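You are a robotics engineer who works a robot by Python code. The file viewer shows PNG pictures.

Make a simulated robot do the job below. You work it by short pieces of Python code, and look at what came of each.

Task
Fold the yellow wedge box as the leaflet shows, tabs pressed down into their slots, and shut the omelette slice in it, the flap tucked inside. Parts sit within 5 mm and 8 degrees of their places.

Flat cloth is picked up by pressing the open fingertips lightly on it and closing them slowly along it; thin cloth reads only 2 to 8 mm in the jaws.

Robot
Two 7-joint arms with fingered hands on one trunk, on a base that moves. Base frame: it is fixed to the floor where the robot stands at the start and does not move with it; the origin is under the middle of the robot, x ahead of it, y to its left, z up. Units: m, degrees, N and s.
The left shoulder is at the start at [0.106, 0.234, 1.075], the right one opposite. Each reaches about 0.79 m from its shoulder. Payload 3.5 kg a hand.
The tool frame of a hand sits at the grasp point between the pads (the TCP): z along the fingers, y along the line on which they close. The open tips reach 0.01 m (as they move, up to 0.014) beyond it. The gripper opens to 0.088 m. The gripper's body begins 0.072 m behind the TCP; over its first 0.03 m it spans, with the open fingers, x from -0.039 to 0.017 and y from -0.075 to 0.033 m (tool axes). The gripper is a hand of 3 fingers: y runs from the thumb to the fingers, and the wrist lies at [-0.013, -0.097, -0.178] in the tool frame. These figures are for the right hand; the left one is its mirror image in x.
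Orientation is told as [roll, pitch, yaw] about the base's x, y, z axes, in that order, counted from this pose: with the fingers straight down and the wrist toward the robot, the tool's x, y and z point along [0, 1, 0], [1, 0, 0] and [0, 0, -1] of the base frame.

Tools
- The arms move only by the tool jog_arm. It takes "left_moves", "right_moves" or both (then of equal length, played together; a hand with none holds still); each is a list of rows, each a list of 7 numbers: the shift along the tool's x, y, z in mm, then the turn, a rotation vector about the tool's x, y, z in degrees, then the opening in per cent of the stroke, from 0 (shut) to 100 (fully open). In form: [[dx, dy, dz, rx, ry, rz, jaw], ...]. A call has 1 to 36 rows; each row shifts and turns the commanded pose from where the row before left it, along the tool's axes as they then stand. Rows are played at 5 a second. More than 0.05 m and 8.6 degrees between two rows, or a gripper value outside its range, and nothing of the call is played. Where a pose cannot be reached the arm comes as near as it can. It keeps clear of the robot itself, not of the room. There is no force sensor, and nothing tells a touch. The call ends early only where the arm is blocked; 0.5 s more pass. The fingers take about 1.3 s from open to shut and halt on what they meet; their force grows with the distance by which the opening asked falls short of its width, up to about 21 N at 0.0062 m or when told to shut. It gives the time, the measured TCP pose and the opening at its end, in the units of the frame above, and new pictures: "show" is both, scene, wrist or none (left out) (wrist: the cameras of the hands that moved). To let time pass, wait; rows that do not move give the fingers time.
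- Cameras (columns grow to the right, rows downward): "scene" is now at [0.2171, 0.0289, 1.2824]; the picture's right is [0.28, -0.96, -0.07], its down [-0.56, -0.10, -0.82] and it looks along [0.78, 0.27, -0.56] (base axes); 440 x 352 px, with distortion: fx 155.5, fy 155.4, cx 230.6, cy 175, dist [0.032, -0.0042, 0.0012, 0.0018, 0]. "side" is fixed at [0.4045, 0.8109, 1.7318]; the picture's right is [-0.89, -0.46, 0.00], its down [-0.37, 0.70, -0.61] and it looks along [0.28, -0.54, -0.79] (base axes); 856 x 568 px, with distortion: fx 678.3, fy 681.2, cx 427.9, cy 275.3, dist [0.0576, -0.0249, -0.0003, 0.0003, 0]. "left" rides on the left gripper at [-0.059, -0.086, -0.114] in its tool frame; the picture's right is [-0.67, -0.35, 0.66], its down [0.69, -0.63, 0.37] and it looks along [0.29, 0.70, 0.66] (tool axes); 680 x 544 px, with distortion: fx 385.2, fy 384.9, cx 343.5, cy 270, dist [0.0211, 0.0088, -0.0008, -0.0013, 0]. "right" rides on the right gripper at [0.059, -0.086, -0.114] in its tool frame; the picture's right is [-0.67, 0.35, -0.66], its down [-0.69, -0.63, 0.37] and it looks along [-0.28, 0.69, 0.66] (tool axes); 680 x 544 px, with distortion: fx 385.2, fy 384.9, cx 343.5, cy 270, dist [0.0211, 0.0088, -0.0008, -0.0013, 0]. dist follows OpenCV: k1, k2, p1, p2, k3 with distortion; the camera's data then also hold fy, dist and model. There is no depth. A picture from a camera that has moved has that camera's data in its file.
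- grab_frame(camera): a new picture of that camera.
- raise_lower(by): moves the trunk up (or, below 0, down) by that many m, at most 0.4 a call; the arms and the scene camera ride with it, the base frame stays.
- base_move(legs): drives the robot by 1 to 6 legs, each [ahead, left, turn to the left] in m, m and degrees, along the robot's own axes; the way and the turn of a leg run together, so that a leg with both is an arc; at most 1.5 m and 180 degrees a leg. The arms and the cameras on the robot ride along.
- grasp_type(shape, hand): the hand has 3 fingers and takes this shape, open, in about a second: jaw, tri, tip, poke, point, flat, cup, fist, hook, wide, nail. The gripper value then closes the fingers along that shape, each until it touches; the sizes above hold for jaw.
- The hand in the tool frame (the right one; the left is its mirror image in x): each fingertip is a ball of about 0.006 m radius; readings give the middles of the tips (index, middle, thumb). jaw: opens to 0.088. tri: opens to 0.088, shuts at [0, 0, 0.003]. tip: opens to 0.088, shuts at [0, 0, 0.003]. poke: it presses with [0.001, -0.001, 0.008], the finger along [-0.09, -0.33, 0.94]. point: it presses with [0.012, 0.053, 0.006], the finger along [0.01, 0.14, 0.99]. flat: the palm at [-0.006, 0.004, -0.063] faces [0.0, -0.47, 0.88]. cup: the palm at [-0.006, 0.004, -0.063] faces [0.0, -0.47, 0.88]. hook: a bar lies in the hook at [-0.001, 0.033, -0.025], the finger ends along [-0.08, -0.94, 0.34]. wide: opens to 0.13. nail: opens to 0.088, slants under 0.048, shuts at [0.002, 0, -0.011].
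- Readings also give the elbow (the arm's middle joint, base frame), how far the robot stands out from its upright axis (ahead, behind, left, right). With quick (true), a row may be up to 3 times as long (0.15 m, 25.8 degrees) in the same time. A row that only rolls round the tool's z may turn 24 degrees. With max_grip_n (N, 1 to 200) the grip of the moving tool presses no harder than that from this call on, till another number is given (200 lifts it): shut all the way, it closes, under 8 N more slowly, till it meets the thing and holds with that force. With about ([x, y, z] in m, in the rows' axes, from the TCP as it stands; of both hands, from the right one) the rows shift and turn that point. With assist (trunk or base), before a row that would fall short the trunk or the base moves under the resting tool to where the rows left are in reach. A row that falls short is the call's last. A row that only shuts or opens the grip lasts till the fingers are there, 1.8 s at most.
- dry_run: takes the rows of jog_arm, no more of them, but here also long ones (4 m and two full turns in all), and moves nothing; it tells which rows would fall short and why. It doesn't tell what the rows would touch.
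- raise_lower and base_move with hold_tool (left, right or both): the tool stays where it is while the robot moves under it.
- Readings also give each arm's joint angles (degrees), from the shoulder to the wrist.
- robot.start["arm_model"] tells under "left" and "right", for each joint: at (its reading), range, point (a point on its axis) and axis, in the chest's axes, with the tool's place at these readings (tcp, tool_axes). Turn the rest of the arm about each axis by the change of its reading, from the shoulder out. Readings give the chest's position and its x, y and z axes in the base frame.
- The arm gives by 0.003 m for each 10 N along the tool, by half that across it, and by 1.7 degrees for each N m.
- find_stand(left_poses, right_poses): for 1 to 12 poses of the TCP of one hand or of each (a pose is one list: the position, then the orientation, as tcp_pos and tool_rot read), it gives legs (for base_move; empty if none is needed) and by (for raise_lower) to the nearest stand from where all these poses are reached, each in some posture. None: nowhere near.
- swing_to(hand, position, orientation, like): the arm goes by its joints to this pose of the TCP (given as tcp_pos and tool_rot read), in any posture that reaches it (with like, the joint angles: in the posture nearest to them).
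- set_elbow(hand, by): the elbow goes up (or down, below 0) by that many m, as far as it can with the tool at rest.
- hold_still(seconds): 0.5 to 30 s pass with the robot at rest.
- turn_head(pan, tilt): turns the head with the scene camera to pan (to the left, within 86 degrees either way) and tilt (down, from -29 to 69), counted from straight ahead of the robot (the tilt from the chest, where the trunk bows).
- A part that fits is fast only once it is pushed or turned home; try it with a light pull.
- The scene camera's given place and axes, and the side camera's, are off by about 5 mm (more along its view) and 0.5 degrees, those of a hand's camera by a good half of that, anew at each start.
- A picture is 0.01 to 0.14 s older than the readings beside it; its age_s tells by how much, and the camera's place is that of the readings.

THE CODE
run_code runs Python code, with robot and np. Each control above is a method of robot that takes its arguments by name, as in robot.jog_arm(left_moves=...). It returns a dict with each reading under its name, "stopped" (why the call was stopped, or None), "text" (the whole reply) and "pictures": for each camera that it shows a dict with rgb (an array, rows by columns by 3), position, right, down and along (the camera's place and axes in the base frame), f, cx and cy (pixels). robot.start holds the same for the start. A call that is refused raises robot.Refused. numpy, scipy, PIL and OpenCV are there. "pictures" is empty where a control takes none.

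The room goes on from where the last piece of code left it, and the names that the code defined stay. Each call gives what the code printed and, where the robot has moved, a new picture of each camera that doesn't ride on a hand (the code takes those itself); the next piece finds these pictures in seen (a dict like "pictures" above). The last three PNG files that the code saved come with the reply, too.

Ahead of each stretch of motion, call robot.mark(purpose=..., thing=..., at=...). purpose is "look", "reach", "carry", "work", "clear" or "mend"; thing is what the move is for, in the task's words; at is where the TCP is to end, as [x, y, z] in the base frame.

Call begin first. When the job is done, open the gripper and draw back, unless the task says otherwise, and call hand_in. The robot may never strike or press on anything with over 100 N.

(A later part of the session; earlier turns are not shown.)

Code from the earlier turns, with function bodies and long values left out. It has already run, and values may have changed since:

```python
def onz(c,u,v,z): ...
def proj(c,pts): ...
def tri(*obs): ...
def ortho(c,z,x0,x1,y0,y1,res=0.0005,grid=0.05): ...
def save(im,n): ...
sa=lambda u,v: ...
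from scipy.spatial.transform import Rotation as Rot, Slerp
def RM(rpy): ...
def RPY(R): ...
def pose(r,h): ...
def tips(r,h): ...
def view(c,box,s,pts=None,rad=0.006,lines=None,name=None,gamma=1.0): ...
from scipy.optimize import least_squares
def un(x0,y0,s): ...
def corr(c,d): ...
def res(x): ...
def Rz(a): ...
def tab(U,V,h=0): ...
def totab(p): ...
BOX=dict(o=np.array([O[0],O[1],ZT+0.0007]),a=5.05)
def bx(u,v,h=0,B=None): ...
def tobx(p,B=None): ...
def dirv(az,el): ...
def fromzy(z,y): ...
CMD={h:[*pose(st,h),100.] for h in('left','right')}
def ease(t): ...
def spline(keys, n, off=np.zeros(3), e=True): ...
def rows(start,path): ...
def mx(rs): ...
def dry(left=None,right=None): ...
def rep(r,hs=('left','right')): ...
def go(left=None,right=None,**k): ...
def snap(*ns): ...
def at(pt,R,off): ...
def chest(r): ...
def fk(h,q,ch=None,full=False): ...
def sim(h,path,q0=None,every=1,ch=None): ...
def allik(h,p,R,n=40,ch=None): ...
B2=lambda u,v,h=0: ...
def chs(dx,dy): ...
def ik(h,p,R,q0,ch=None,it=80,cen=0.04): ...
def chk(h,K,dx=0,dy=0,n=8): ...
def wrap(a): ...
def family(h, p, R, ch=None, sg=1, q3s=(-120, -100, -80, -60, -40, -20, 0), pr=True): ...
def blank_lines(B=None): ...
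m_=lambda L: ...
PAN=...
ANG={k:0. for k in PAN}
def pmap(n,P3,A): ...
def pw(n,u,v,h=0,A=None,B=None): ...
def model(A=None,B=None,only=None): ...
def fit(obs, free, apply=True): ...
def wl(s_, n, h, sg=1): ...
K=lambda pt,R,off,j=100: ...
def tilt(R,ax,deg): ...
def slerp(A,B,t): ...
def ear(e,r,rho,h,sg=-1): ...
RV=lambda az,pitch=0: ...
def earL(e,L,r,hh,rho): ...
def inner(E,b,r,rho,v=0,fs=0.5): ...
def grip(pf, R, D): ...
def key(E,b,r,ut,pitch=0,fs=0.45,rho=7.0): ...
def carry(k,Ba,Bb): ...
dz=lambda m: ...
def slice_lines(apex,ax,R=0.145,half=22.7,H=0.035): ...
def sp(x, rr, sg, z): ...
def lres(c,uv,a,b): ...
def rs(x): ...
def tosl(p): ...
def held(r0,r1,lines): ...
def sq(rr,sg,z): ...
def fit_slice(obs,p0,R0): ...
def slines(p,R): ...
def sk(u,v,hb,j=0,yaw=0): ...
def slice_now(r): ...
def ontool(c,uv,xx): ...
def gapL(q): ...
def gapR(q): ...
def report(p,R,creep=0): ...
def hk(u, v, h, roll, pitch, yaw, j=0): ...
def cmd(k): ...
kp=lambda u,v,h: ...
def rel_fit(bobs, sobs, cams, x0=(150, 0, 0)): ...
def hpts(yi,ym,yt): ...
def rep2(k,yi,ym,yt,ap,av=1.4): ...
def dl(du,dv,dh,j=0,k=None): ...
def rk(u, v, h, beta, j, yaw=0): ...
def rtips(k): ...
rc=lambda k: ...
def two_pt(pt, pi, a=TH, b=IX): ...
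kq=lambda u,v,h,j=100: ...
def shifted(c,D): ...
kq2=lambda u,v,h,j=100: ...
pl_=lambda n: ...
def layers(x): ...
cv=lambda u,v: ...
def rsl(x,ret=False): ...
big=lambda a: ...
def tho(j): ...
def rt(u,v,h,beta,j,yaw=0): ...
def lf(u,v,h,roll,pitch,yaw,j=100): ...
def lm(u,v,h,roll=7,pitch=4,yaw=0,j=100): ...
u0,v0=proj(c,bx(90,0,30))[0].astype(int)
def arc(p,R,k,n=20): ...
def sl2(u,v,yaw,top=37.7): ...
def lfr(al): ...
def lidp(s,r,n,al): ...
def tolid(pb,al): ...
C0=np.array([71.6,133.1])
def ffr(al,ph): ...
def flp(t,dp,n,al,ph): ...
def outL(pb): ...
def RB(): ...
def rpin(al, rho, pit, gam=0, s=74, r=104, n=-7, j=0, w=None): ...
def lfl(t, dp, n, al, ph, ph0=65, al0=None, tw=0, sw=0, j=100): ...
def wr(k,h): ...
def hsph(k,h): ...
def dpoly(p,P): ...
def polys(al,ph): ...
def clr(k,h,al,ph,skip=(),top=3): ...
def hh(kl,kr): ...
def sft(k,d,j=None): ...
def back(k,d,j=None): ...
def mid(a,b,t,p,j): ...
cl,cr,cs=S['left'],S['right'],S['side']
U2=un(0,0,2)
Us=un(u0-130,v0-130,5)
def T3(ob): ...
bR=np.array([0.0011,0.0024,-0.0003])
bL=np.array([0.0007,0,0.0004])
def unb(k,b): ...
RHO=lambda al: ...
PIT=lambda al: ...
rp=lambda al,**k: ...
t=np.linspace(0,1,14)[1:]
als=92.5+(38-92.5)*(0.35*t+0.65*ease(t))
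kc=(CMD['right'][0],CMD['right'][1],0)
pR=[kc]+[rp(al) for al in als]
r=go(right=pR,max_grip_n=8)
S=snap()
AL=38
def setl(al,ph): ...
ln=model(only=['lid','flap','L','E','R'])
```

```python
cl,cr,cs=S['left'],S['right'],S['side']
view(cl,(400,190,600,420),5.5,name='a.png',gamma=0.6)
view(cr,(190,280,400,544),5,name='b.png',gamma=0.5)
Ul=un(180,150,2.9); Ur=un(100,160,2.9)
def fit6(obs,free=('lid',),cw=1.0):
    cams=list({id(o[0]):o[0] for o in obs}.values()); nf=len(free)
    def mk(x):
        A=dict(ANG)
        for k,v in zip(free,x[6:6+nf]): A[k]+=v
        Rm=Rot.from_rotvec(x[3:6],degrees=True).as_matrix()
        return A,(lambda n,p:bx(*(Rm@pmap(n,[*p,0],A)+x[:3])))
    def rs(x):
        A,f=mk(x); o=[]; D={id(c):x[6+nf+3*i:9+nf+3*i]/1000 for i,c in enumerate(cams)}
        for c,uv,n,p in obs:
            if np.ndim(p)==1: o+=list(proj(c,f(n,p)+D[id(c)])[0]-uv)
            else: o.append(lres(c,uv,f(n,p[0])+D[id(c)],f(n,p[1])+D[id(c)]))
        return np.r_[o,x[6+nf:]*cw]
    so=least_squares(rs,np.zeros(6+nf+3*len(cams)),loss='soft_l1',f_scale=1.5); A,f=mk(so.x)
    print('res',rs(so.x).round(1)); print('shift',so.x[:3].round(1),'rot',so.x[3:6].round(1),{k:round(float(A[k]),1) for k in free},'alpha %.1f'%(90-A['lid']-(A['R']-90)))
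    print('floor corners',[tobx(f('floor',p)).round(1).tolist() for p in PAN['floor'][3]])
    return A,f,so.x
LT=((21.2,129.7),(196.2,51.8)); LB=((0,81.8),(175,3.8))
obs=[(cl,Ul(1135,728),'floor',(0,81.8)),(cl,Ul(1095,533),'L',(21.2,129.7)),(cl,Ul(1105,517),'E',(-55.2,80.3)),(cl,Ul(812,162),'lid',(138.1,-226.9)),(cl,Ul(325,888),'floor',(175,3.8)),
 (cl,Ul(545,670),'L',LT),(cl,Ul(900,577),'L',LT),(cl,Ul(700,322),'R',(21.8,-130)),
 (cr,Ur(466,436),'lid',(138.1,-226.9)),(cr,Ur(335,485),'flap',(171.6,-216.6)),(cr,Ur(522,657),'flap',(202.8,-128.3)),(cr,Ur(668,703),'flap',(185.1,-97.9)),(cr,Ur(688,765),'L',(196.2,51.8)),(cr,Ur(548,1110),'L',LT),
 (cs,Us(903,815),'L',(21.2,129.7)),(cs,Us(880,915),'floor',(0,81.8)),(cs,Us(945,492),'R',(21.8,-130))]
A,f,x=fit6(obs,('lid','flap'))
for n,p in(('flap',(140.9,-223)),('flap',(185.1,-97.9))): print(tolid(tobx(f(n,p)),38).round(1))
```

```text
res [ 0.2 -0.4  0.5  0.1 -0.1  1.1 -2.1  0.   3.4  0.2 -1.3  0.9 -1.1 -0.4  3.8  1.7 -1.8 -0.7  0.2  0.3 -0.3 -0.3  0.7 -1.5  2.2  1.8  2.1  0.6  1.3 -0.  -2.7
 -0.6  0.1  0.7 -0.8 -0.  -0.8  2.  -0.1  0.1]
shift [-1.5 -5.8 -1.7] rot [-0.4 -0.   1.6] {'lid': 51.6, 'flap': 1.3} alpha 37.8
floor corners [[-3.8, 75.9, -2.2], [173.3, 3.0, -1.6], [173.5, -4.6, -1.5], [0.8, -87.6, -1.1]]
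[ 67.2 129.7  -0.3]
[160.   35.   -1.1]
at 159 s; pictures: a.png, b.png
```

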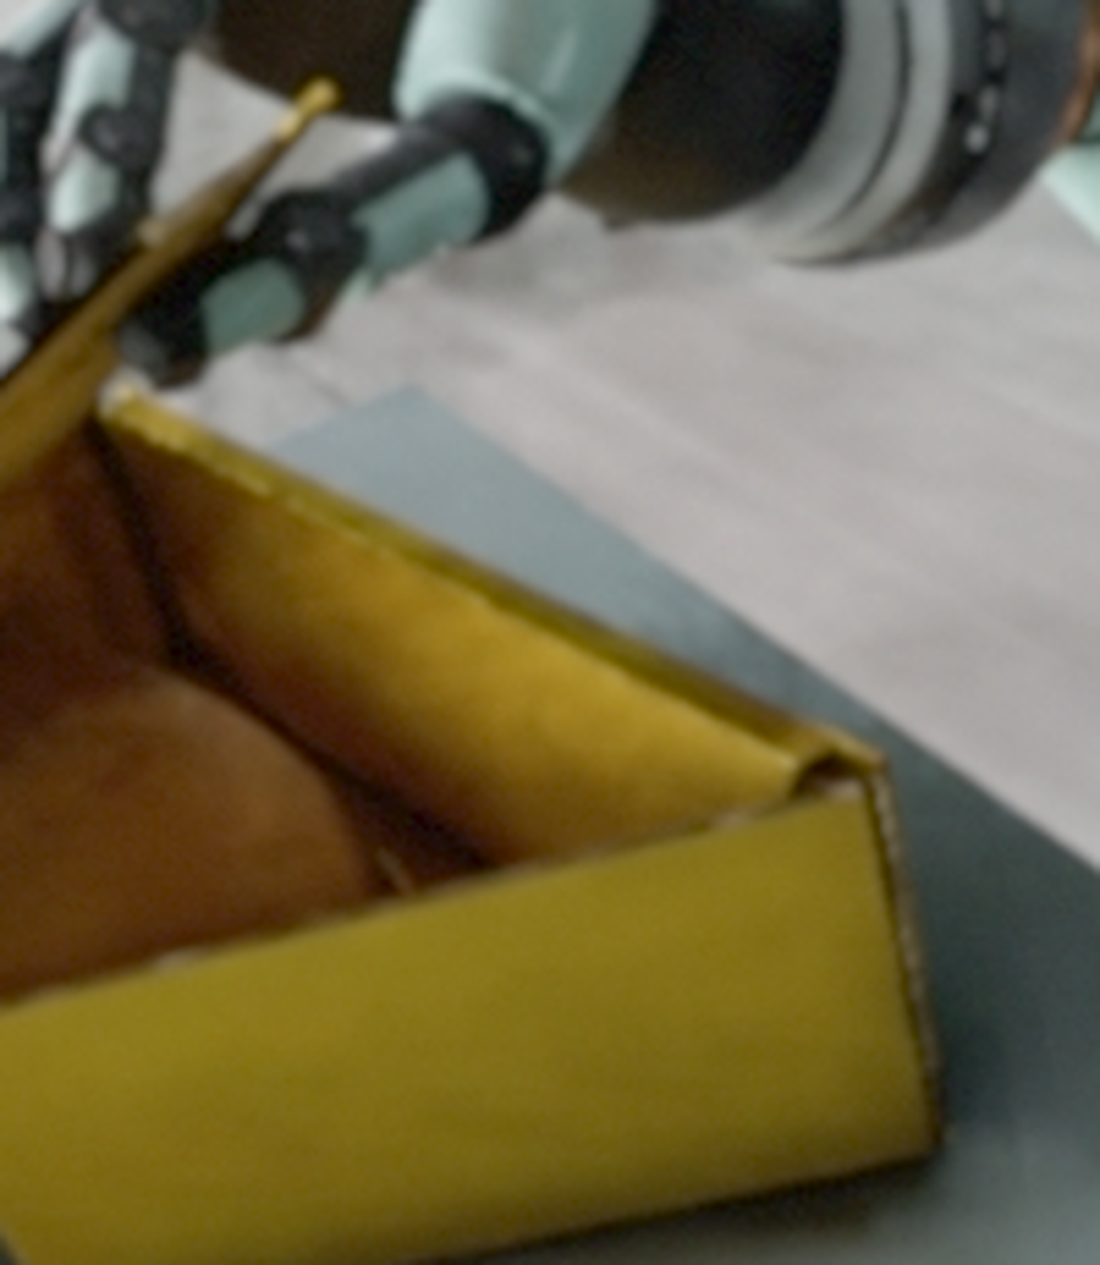

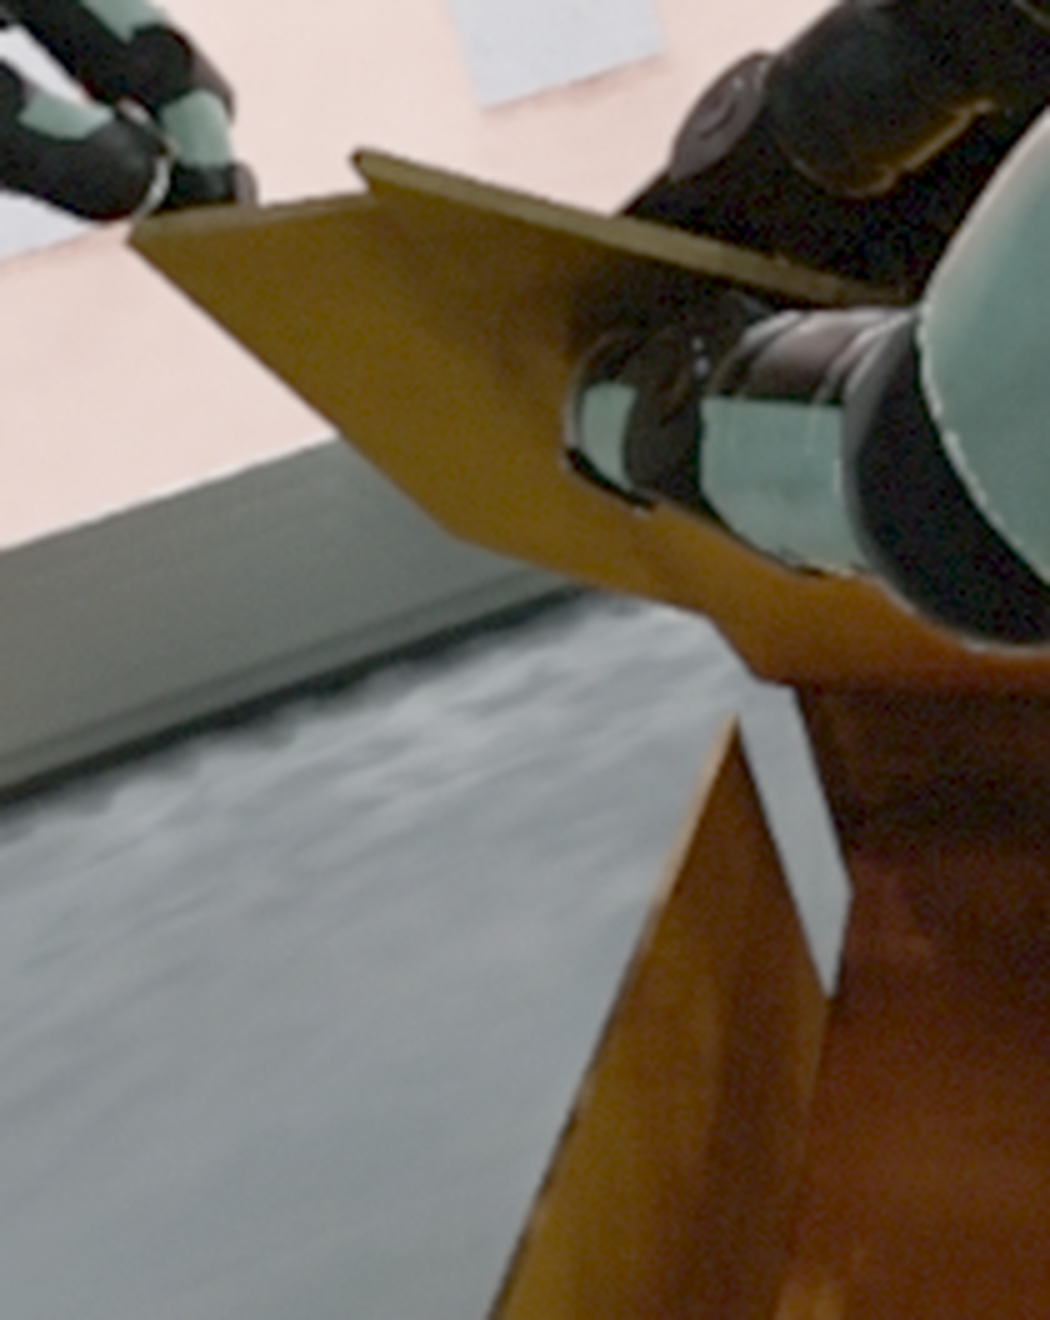

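```python
Ua=un(400,190,5.5); Ub=un(190,280,5)
obs=[(cl,Ua(935,1148),'floor',(0,81.8)),(cl,Ua(862,795),'L',(21.2,129.7)),(cl,Ua(878,760),'E',(-55.2,80.3)),(cl,Ua(326,88),'lid',(138.1,-226.9)),(cl,Ul(325,886),'floor',(175,3.8)),
 (cl,Ul(545,670),'L',LT),(cl,Ua(180,962),'L',LT),(cl,Ua(730,820),'L',LT),(cl,Ua(150,235),'flap',(171.6,-216.6)),(cl,Ua(797,778),'S',(-60.9,75.5)),
 (cr,Ub(354,155),'lid',(138.1,-226.9)),(cr,Ub(130,232),'flap',(171.6,-216.6)),(cr,Ub(452,530),'flap',(202.8,-128.3)),(cr,Ub(705,612),'flap',(185.1,-97.9)),(cr,Ub(736,716),'L',(196.2,51.8)),(cr,Ub(500,1310),'L',LT),(cr,Ub(378,192),'flap',(140.9,-223)),
 (cs,Us(903,815),'L',(21.2,129.7)),(cs,Us(880,915),'floor',(0,81.8))]
A,f,x=fit6(obs,('lid','flap'))
A,B=fit(obs,['x','y','z','a','lid'],apply=True); a_=BOX['a']; AL=90-ANG['lid']-(ANG['R']-90); print(AL)
print('tips lid',[tolid(p,AL).round(1).tolist() for p in tobx(tips(r,'right'))])
ln=model(only=['lid','flap','L','E','R'])
view(cl,(180,150,640,500),2.9,lines=ln,name='a.png',gamma=0.7,pts=tips(r,'right'))
view(cr,(100,160,560,544),2.9,lines=ln,name='b.png',gamma=0.6,pts=tips(r,'left'))
```

```text
res [-0.7  0.2  0.3 -0.4  0.1  1.4 -1.3  1.   3.1  0.7 -0.6 -0.4  0.8 -0.5 -0.5  0.3 -1.7  3.5  1.5 -1.5  0.1  0.1  0.2 -1.1 -0.7  0.9 -1.4  0.  -0.7 -0.7  1.6
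  1.5  0.6  0.1 -1.4  0.6  0.5 -0.2 -0.4 -0.9  2.  -0.1  0.3]
shift [-0.4 -8.9 -0.4] rot [-1.8  0.4  2.2] {'lid': 51.6, 'flap': -0.8} alpha 37.8
floor corners [[-3.6, 72.8, -2.9], [174.3, 1.7, -1.7], [174.6, -5.8, -1.5], [2.8, -90.6, 2.2]]
res [ 0.8  2.   0.  -0.6 -0.1  1.2 -0.8  2.8  3.3  1.9 -1.  -0.7  0.5 -0.   0.4  0.  -1.8  4.6  1.8 -1.1 -0.7  0.3 -0.7 -0.8 -1.2  0.7 -2.2  3.8  0.4 -0.6  3.2
  2.3  1.9  1.6]
box [ 0.5158 -0.0175  0.799 ] table [[ 45.2 144.   -1.5]
 [ 45.1 144.   -1.5]
 [ 45.2 143.9  -1.5]] a 15.2 {'L': 90.6, 'R': 90.7, 'eL': 114.0, 'eR': 114.0, 'lid': 52.3, 'flap': 0.0, 'E': 88.3, 'S': 85.0, 'I': 95.0}
37.04921637526695
tips lid [[81.4, 110.8, 6.8], [82.3, 96.6, 5.9], [78.4, 107.8, -3.4]]
at 159 s; pictures: a.png, b.png
```

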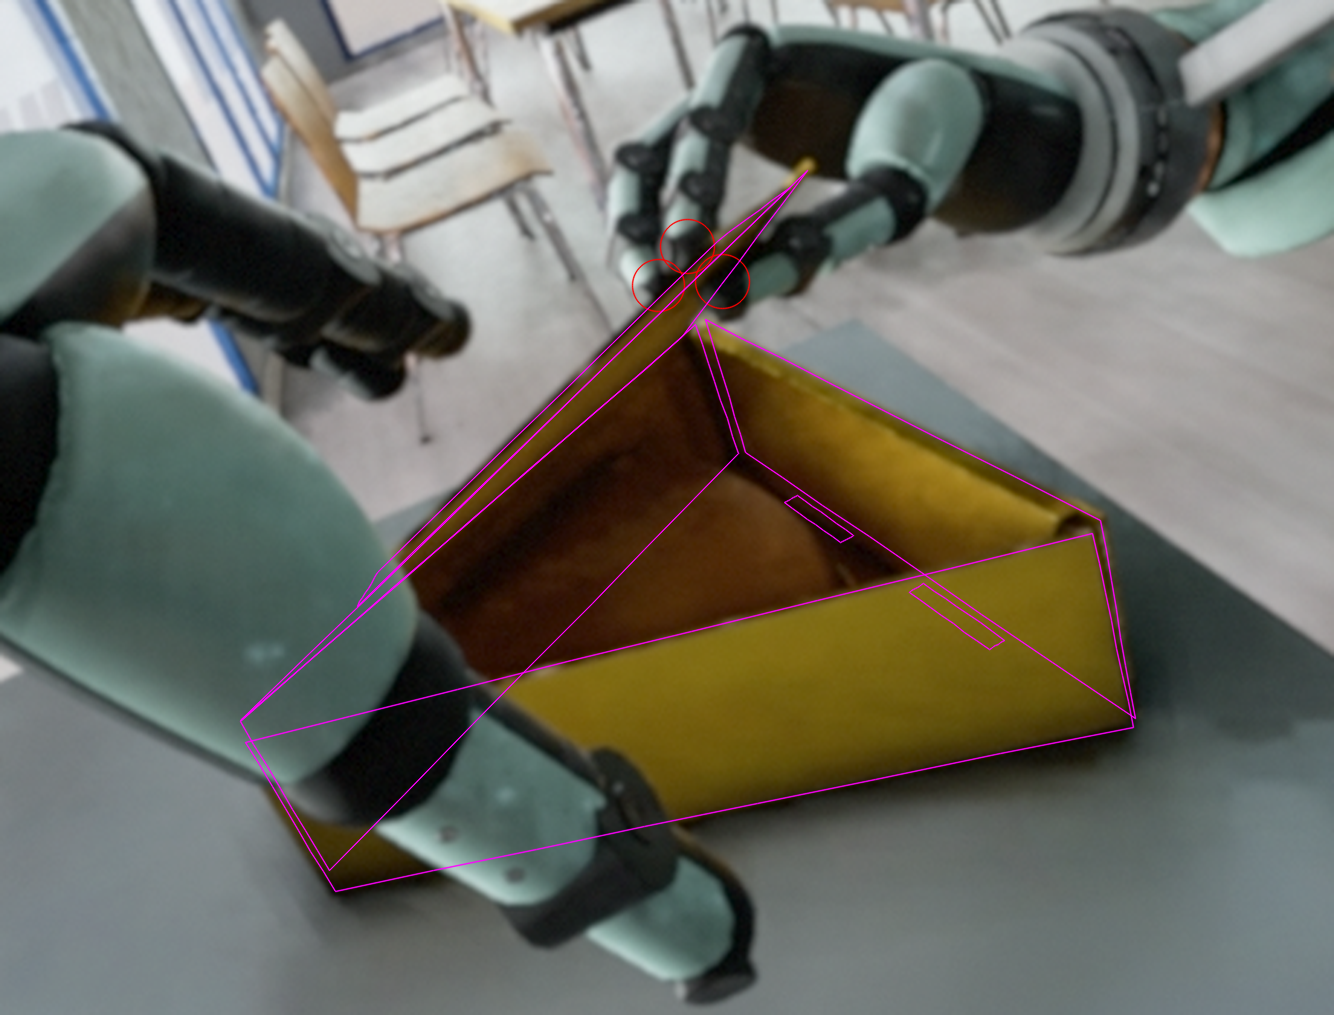

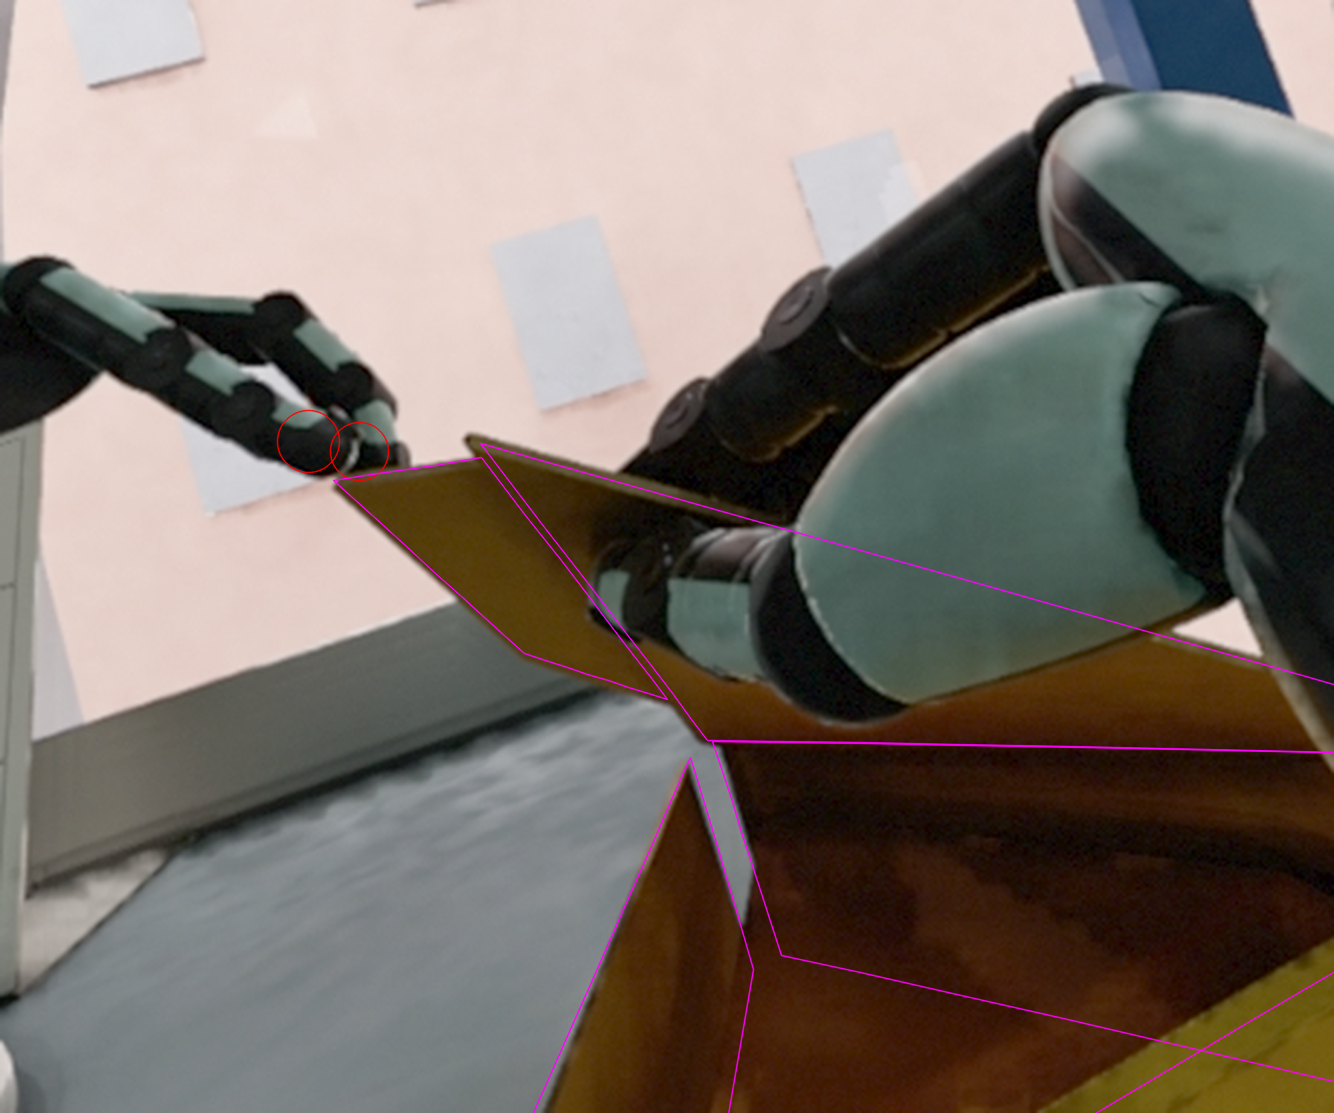

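```python
oL=[o for o in obs if o[0] is cl]; oR=[o for o in obs if o[0] is cr]
for nm,ob,fr in(('left',oL,['x','y','z','a','lid']),('right',oR,['x','y','z','lid'])):
    A,B=fit(ob,fr,apply=False)
    print(nm,'crease in the present lid frame',[tolid(tobx(pw('flap',*p,0,A,B)),AL).round(1).tolist() for p in((140.9,-223),(185.1,-97.9))])
tl=tips(r,'left'); tr=tips(r,'right')
view(cr,(140,240,300,350),8,name='a.png',gamma=0.5,pts=tl)
view(cs,(u0-60,v0-70,u0+110,v0+60),8,name='b.png',pts=list(tl)+list(tr),lines=model(only=['lid','flap','L']))
view(S['scene'],(260,160,390,280),10,name='c.png',pts=list(tl)+list(tr),lines=model(only=['lid','flap','L']),gamma=0.7)
print(tobx(cr['position']),cr['right']@RB(),cr['down']@RB(),tobx(cl['position']))
```

```text
res [ 1.   2.5  0.1 -0.9 -0.   0.9 -0.6  1.8  1.1  1.3 -2.  -1.5  0.2 -0.5 -0.2 -0.1 -2.2]
box [ 0.5162 -0.0154  0.8012] table [[ 45.6 146.1   0.7]
 [ 45.5 146.1   0.7]
 [ 45.6 146.1   0.7]] a 14.8 {'L': 90.6, 'R': 90.7, 'eL': 114.0, 'eR': 114.0, 'lid': 52.7, 'flap': 0.0, 'E': 88.3, 'S': 85.0, 'I': 95.0}
left crease in the present lid frame [[73.5, 135.3, 0.1], [163.8, 38.1, 1.2]]
res [ 4.3  1.5 -2.2 -0.8  0.1  0.6 -0.5  0.5  1.1 -0.1  2.1  0.1 -0.8]
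box [ 0.5129 -0.0176  0.7983] table [[ 42.3 143.9  -2.2]
 [ 42.2 144.   -2.2]
 [ 42.3 143.9  -2.2]] a 15.2 {'L': 90.6, 'R': 90.7, 'eL': 114.0, 'eR': 114.0, 'lid': 51.9, 'flap': 0.0, 'E': 88.3, 'S': 85.0, 'I': 95.0}
right crease in the present lid frame [[69.3, 134.1, -0.8], [160.1, 37.4, -1.4]]
[-112.8426   56.719   127.8216] [-0.265  -0.9138 -0.3079] [ 0.1831  0.2658 -0.9465] [126.2678 238.1838 212.8435]
at 159 s; pictures: a.png, b.png, c.png
```

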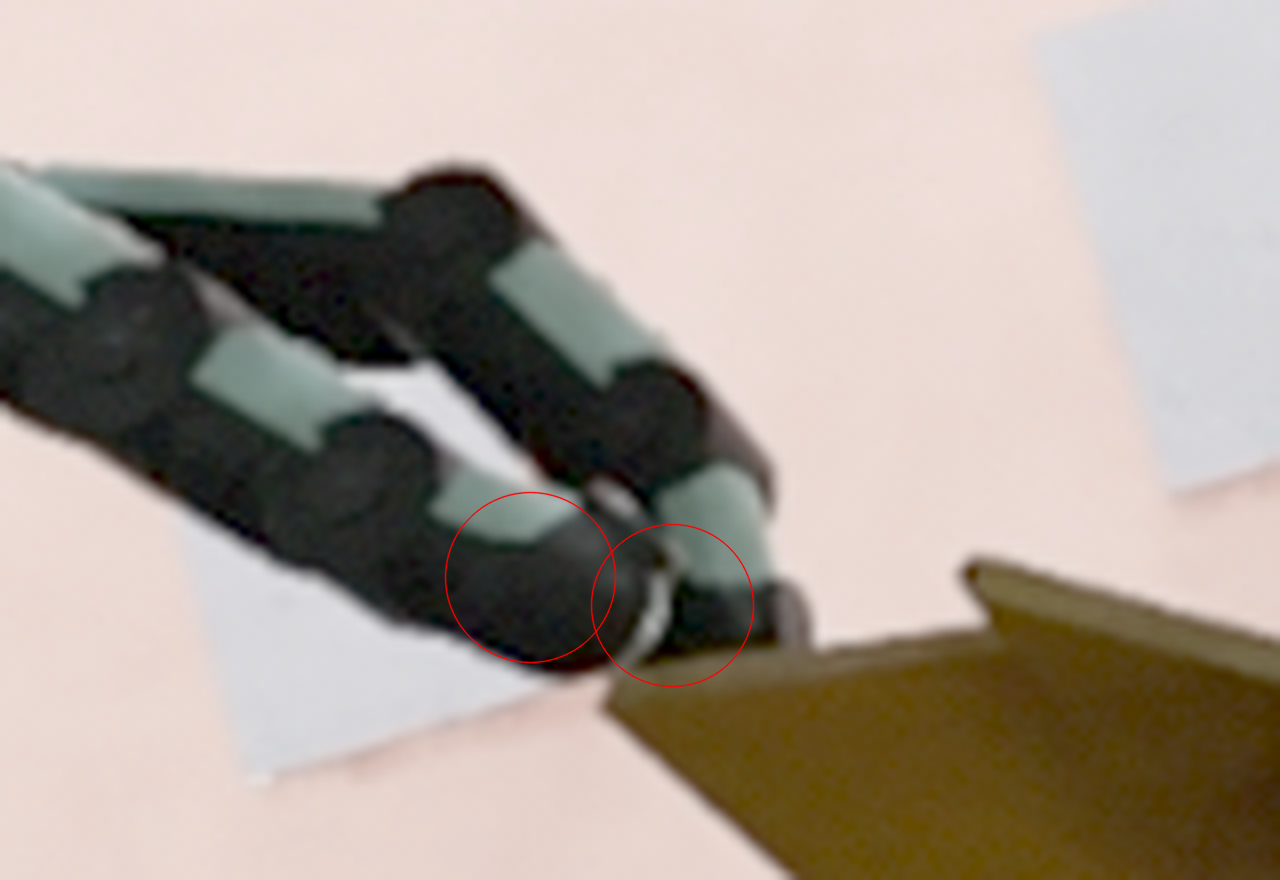

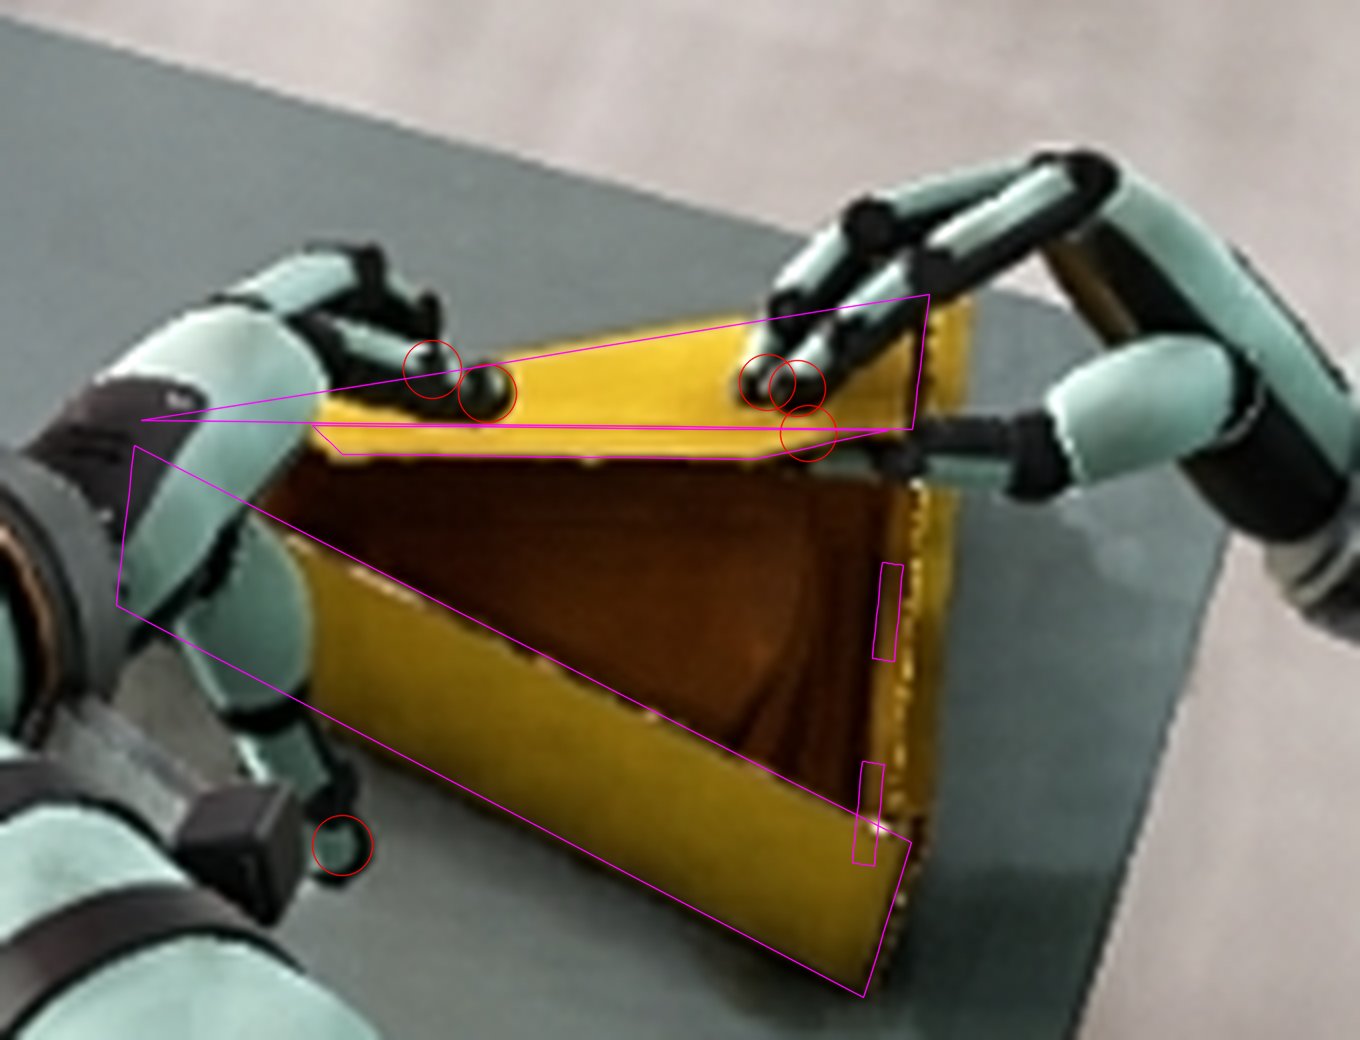

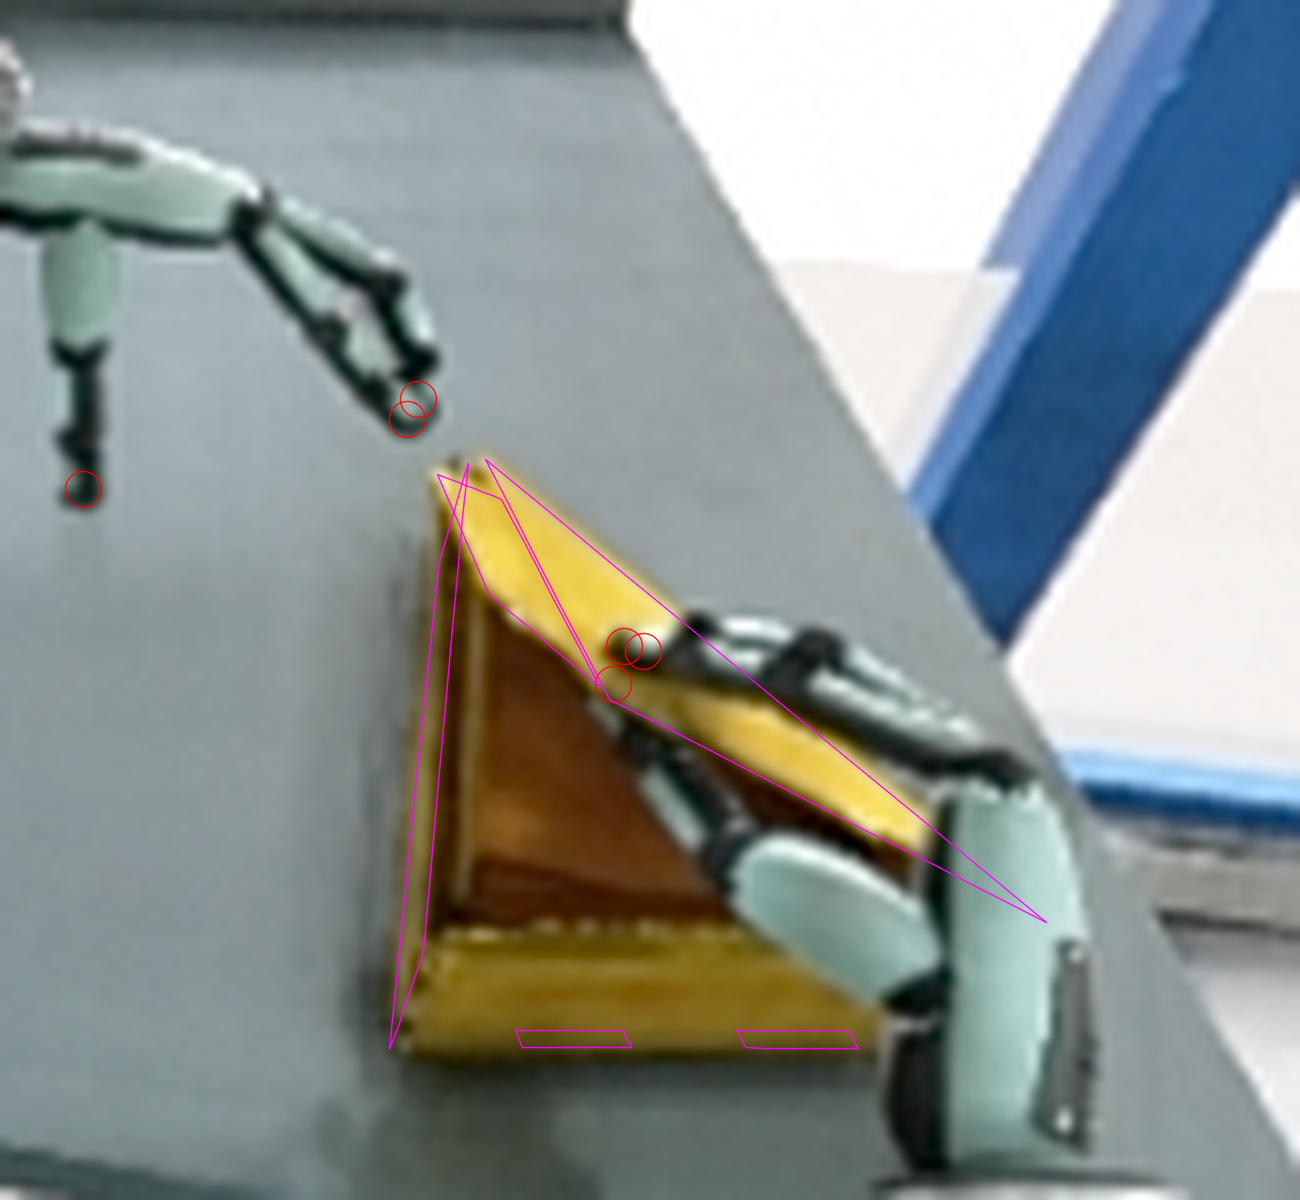

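```python
A,B=fit(oL,['x','y','z','a','lid'],apply=True); a_=BOX['a']; AL=90-ANG['lid']-(ANG['R']-90); print(AL)
print('right tips lid',[tolid(p,AL).round(1).tolist() for p in tobx(tips(r,'right'))])
def toflap(pb,al,ph): return (np.array(pb)-lidp(*C0,0,al))@np.array(ffr(al,ph)).T
TL=np.array(r['left_fingertips'])[:2]
def lpush(t,dp,n,al,ph,R,j=100):
    # pair centre at (t,dp); the nearer of the two tips at distance n from the flap's mid plane
    T_,F_,N_=[RB()@v for v in ffr(al,ph)]; c=TL.mean(0); d=((TL-c)@R.T)@N_*1000
    return (bx(*flp(t,dp,n-d.min(),al,ph))-R@c-bL,R,j)
RL=lfl(62,20,7,AL,0,55)[1]
DP=lambda ph:np.interp(ph,[0,100],[20.5,16])
keys=[tuple(CMD['left']),lpush(63,30,17,AL,0,RL),lpush(64,21.5,11,AL,0,RL)]
pL=spline(keys,5,e=False)+[lpush(64,DP(ph),7,AL,ph,RL) for ph in(2,13,25,37,49,61,72,82,90,95,97)]
phs=[0]*5+[2,13,25,37,49,61,72,82,90,95,97]
for k,ph in zip(pL,phs):
    tp=tobx(k[0]+bL+TL@k[1].T)
    print(ph,tobx(k[0]).round(1),[toflap(p,AL,ph).round(1).tolist() for p in tp],clr(k,'left',AL,ph,skip=('idxT','midT'),top=2),hh(k,CMD['right']),'corner',flp(110,26.8,0,AL,ph)[2].round(1))
dry(left=pL)
```

```text
res [ 1.   2.5  0.1 -0.9 -0.   0.9 -0.6  1.8  1.1  1.3 -2.  -1.5  0.2 -0.5 -0.2 -0.1 -2.2]
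box [ 0.5162 -0.0154  0.8012] table [[ 45.6 146.1   0.7]
 [ 45.5 146.1   0.7]
 [ 45.6 146.1   0.7]] a 14.8 {'L': 90.6, 'R': 90.7, 'eL': 114.0, 'eR': 114.0, 'lid': 52.7, 'flap': 0.0, 'E': 88.3, 'S': 85.0, 'I': 95.0}
36.631307878651484
right tips lid [[79.6, 108.6, 6.5], [80.7, 94.4, 5.5], [76.6, 105.6, -3.8]]
0 [104.9  99.9 125.7] [[56.5, 48.0, 20.2], [70.0, 45.6, 24.5]] [('midM-flap', 40), ('idxM-flap', 41)] (58, 'idxT', 'idxT') corner 96.2
0 [101.1  94.5 122.3] [[56.1, 40.8, 19.8], [69.7, 38.6, 24.1]] [('midM-flap', 36), ('idxM-flap', 36)] (52, 'idxT', 'idxT') corner 96.2
0 [ 97.7  90.1 118.2] [[56.1, 34.3, 18.2], [69.7, 32.2, 22.6]] [('midM-flap', 31), ('idxM-flap', 31)] (46, 'idxT', 'idxT') corner 96.2
0 [ 94.5  86.7 113.4] [[56.3, 28.4, 15.6], [69.9, 26.3, 19.9]] [('midM-flap', 26), ('idxM-flap', 26)] (41, 'idxT', 'idxT') corner 96.2
0 [ 91.6  84.4 106.9] [[57.2, 22.5, 11.0], [70.8, 20.5, 15.4]] [('midM-flap', 20), ('idxM-flap', 20)] (36, 'idxT', 'idxT') corner 96.2
2 [ 90.1  86.3 102.8] [[57.2, 21.5, 7.0], [70.8, 19.3, 11.3]] [('midM-flap', 16), ('idxM-flap', 16)] (35, 'idxT', 'idxT') corner 95.4
13 [89.4 89.2 99.7] [[57.2, 21.4, 7.0], [70.8, 18.4, 10.8]] [('midM-flap', 17), ('idxM-flap', 17)] (36, 'idxT', 'idxT') corner 91.1
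25 [88.2 91.6 95.9] [[57.2, 21.3, 7.0], [70.8, 17.5, 10.1]] [('midM-flap', 18), ('idxM-flap', 18)] (37, 'idxT', 'idxT') corner 86.1
37 [86.6 93.  91.8] [[57.2, 21.0, 7.0], [70.8, 16.7, 9.2]] [('midM-flap', 19), ('idxM-flap', 19)] (37, 'idxT', 'idxT') corner 81.0
49 [84.7 93.4 87.8] [[57.2, 20.6, 7.0], [70.8, 15.9, 8.3]] [('midM-flap', 18), ('idxM-flap', 18)] (35, 'idxT', 'thT') corner 76.2
61 [82.6 92.9 83.9] [[57.2, 20.2, 7.0], [70.8, 15.3, 7.3]] [('midM-flap', 16), ('idxM-flap', 17)] (33, 'idxT', 'thT') corner 71.7
72 [81.  92.  81.2] [[57.2, 19.7, 7.6], [70.8, 14.8, 7.0]] [('midM-flap', 15), ('idxM-flap', 15)] (32, 'idxT', 'thT') corner 68.1
82 [79.6 90.9 79.1] [[57.2, 19.1, 8.5], [70.8, 14.5, 7.0]] [('midM-flap', 14), ('idxM-flap', 14)] (31, 'idxT', 'thT') corner 65.4
90 [78.5 89.8 77.6] [[57.2, 18.6, 9.1], [70.8, 14.3, 7.0]] [('midM-flap', 12), ('idxM-flap', 12)] (30, 'idxT', 'thT') corner 63.7
95 [77.9 89.1 76.7] [[57.2, 18.3, 9.5], [70.8, 14.1, 7.0]] [('midM-flap', 11), ('idxM-flap', 11)] (29, 'idxT', 'thT') corner 62.8
97 [77.6 88.7 76.4] [[57.2, 18.2, 9.6], [70.8, 14.1, 7.0]] [('midM-flap', 10), ('idxM-flap', 10)] (29, 'idxT', 'thT') corner 62.5
{'left_moves': (16, (np.float64(7.9), np.float64(0.5)))}
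every row is in reach
left fingertips at the last pose, as now bent (base frame): [[0.572, 0.048, 0.897], [0.585, 0.044, 0.893], [0.56, 0.134, 0.856]]
at 159 s; pictures: scene, side
```

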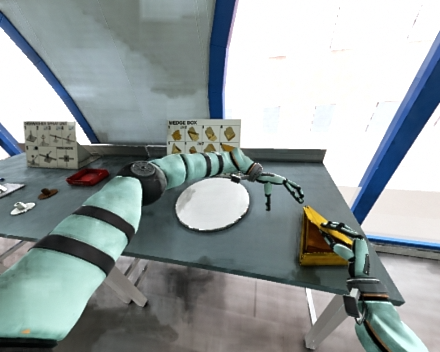

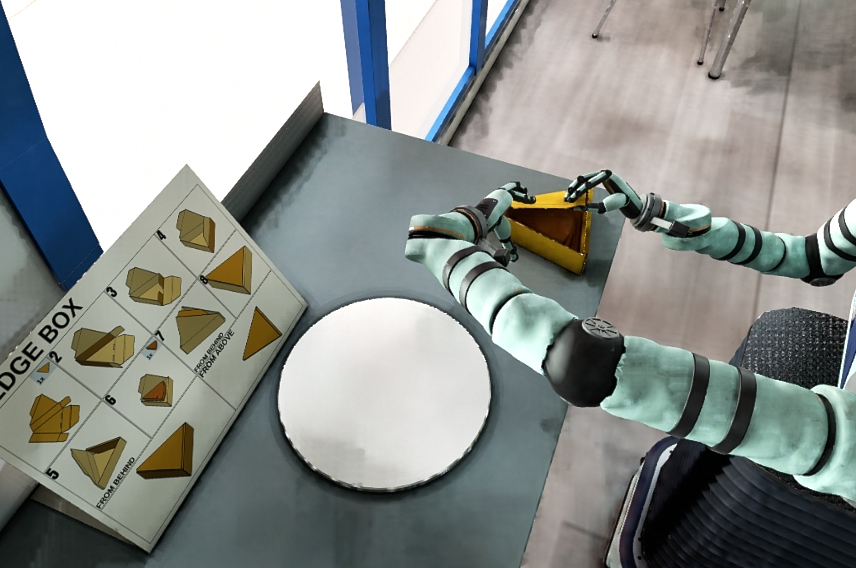

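```python
def lidx(t,dp,n,al,ph,R,j=100,i=0):
    return (bx(*flp(t,dp,n,al,ph))-R@TL[i]-bL,R,j)
RLf=lambda al,ph0,tw:lfl(62,20,7,al,0,ph0,tw=tw)[1]
TW=lambda ph:np.interp(ph,[0,60,97],[-17,-30,-43]); P0=lambda ph:np.interp(ph,[0,97],[52,62]); DP=lambda ph:np.interp(ph,[0,97],[20.5,16.5])
R0_=RLf(AL,P0(0),TW(0))
keys=[tuple(CMD['left']),lidx(58,31,17,AL,0,RLf(AL,53,-11)),lidx(58,21.5,11,AL,0,R0_)]
phs=[2,13,25,37,49,61,72,82,90,95,97]
pL=spline(keys,5,off=TL[0],e=False)+[lidx(58,DP(ph),7,AL,ph,RLf(AL,P0(ph),TW(ph))) for ph in phs]
for k,ph in zip(pL,[0]*5+phs):
    tp=tobx(k[0]+bL+TL@k[1].T)
    print(ph,tobx(k[0]).round(1),[toflap(p,AL,ph).round(1).tolist() for p in tp],clr(k,'left',AL,ph,skip=('idxT','midT'),top=2),hh(k,CMD['right']))
ext=[lidx(58,14,7,al,103,RLf(al,62,-43)) for al in(30,23,17)]
for k,al in zip(ext,(30,23,17)): print(al,tobx(k[0]+bL+TL@k[1].T).round(1).tolist(),np.round(RPY(k[1])),clr(k,'left',al,103,top=6),hh(k,rp(al)))
dry(left=pL+ext,right=[tuple(CMD['right'])]*16+[rp(al) for al in(30,23,17)])
```

```text
0 [103.2 100.2 126. ] [[57.6, 47.0, 19.8], [71.4, 45.1, 23.4]] [('midM-flap', 39), ('idxM-flap', 40)] (58, 'idxT', 'idxT')
0 [ 97.5  95.1 123.5] [[57.8, 39.3, 19.2], [71.9, 37.9, 22.2]] [('midM-flap', 34), ('idxM-flap', 35)] (51, 'idxT', 'idxT')
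0 [ 92.   91.2 120.7] [[58.0, 32.5, 17.6], [72.2, 31.8, 19.9]] [('midM-flap', 29), ('idxM-flap', 30)] (46, 'idxT', 'idxT')
0 [ 86.6  88.5 117.8] [[58.0, 26.7, 14.9], [72.4, 26.4, 16.5]] [('midM-flap', 23), ('idxM-flap', 25)] (41, 'idxT', 'idxT')
0 [ 81.1  86.9 114.3] [[58.0, 21.5, 11.0], [72.4, 21.8, 12.0]] [('midM-flap', 17), ('idxM-flap', 20)] (37, 'idxT', 'idxT')
2 [ 79.3  88.8 110.2] [[58.0, 20.4, 7.0], [72.4, 20.7, 7.9]] [('midM-flap', 13), ('idxM-flap', 16)] (36, 'idxT', 'idxT')
13 [ 76.4  91.1 107.4] [[58.0, 20.0, 7.0], [72.4, 20.6, 7.5]] [('midM-flap', 14), ('idxM-flap', 17)] (37, 'idxT', 'idxT')
25 [ 72.9  92.9 104.1] [[58.0, 19.5, 7.0], [72.4, 20.5, 7.3]] [('midM-flap', 15), ('idxM-flap', 18)] (37, 'idxT', 'idxT')
37 [ 69.2  93.7 100.8] [[58.0, 19.0, 7.0], [72.4, 20.6, 7.3]] [('midM-flap', 16), ('idxM-flap', 19)] (37, 'idxT', 'idxT')
49 [65.3 93.7 97.5] [[58.0, 18.5, 7.0], [72.3, 20.6, 7.5]] [('midM-flap', 17), ('idxM-flap', 18)] (36, 'idxT', 'thT')
61 [61.2 92.7 94.6] [[58.0, 18.0, 7.0], [72.2, 20.7, 7.9]] [('idxM-flap', 17), ('midM-flap', 17)] (35, 'idxT', 'thT')
72 [56.7 90.9 92.9] [[58.0, 17.5, 7.0], [71.9, 20.9, 8.6]] [('idxM-flap', 15), ('midM-flap', 17)] (34, 'idxT', 'thT')
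82 [52.6 88.7 91.7] [[58.0, 17.1, 7.0], [71.7, 21.0, 9.4]] [('idxM-flap', 14), ('idxM-lid', 16)] (33, 'idxT', 'thT')
90 [49.4 86.5 91.1] [[58.0, 16.8, 7.0], [71.5, 21.0, 10.2]] [('idxM-flap', 12), ('idxM-lid', 14)] (32, 'idxT', 'midT')
95 [47.5 85.  90.9] [[58.0, 16.6, 7.0], [71.3, 20.8, 10.7]] [('idxM-flap', 11), ('idxM-lid', 13)] (31, 'idxT', 'thT')
97 [46.8 84.4 90.8] [[58.0, 16.5, 7.0], [71.2, 20.8, 11.0]] [('idxM-flap', 10), ('idxM-lid', 12)] (31, 'idxT', 'midT')
30 [[68.0, 46.0, 86.9], [80.1, 47.1, 79.3]] [-43. -11. -38.] [('idxT-flap', -1), ('midT-flap', 5), ('idxT-lid', 6), ('idxM-flap', 9), ('idxM-lid', 11), ('midT-lid', 16)] (31, 'idxT', 'midT')
23 [[66.6, 49.1, 75.9], [79.2, 49.4, 68.8]] [-45. -18. -38.] [('idxT-flap', -1), ('midT-flap', 5), ('idxT-lid', 6), ('idxM-flap', 9), ('midT-L', 9), ('idxM-lid', 11)] (30, 'idxT', 'midT')
17 [[65.9, 50.8, 66.2], [78.8, 50.4, 59.6]] [-47. -24. -38.] [('idxT-flap', -1), ('midT-L', 1), ('midT-flap', 5), ('idxT-lid', 6), ('idxM-flap', 9), ('idxT-L', 9)] (30, 'idxT', 'midT')
{'left_moves': (19, (np.float64(16.5), np.float64(7.0))), 'right_moves': (19, (np.float64(12.3), np.float64(6.8)))}
every row is in reach
left fingertips at the last pose, as now bent (base frame): [[0.567, 0.05, 0.868], [0.579, 0.053, 0.86], [0.501, 0.107, 0.827]]
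right fingertips at the last pose, as now bent (base frame): [[0.536, 0.03, 0.89], [0.545, 0.022, 0.885], [0.533, 0.029, 0.88]]
at 159 s; pictures: scene, side
```

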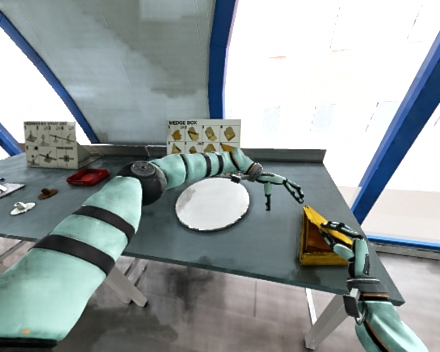

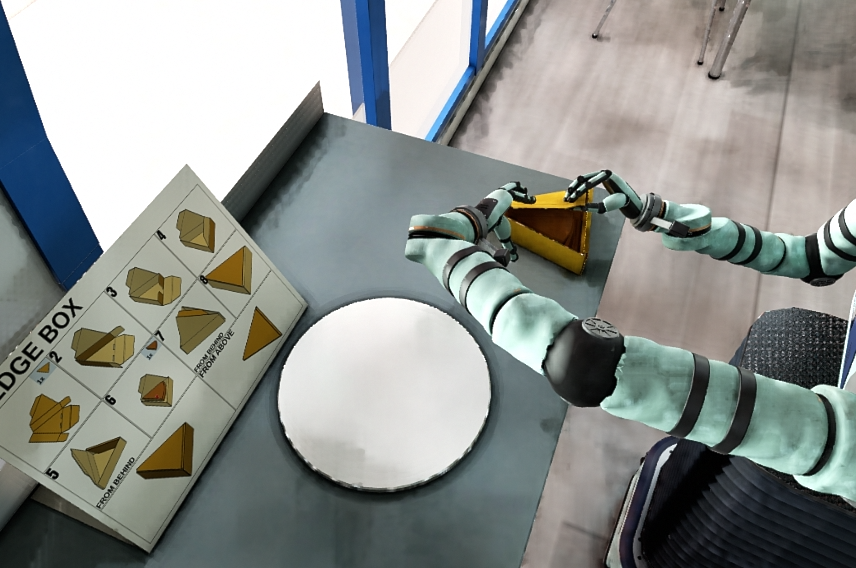

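```python
robot.mark(purpose='work',thing='flap of the lid',at=[float(v) for v in pL[-1][0]])
r=go(left=pL,right=[tuple(CMD['right'])],max_grip_n=12)
S=snap(); cl,cr,cs=S['left'],S['right'],S['side']
setl(AL,97)
print('left tips flap',[toflap(p,AL,97).round(1).tolist() for p in tobx(tips(r,'left'))])
print('right tips lid',[tolid(p,AL).round(1).tolist() for p in tobx(tips(r,'right'))])
ln=model(only=['lid','flap','L','E'])
view(cl,(0,0,680,544),2,lines=ln,name='a.png',gamma=0.7)
view(cr,(100,160,560,544),2.9,lines=ln,name='b.png',gamma=0.6)
view(cs,(u0-100,v0-90,u0+110,v0+100),6,lines=ln,name='c.png')
```

```text
t 162.6 stopped None
left tcp [0.54   0.078  0.8934] rot [-41.9, -5.0, -37.9] err mm [ 0.1 -0.1  1.4] deg [-0.1 -0.3  0.8] open 0.0857
   tips tool [[-5.0, 47.7, 3.3], [9.3, 45.9, 4.5], [0.1, -50.7, 0.9]] box [[70.9, 42.9, 97.2], [78.2, 49.6, 86.7], [15.9, 124.1, 87.1]]
   q [115.4, 48.5, -112.6, 96.8, 7.2, 14.0, 136.7] elbow [0.3951, 0.4524, 1.1592]
right tcp [0.5447 0.014  0.918 ] rot [84.3, -33.8, -42.0] err mm [-0.2  0.1  0.7] deg [-0.1 -0.2 -0.1] open 0.0002
   tips tool [[5.5, 0.8, 3.2], [-8.2, 4.7, 3.9], [-0.7, -8.2, 1.5]] box [[36.9, 25.1, 121.5], [42.3, 15.6, 112.3], [32.7, 27.3, 111.5]]
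   q [13.8, 17.9, -18.3, 124.0, -37.2, -23.1, 119.5] elbow [0.1254, -0.1963, 0.7682]
left tips flap [[58.6, 14.5, 6.9], [67.8, 24.3, 12.4], [-5.3, 75.3, 51.0]]
right tips lid [[77.3, 106.5, 5.9], [78.3, 92.3, 5.0], [74.3, 103.5, -4.3]]
at 163 s; pictures: scene, side, a.png, b.png, c.png
```

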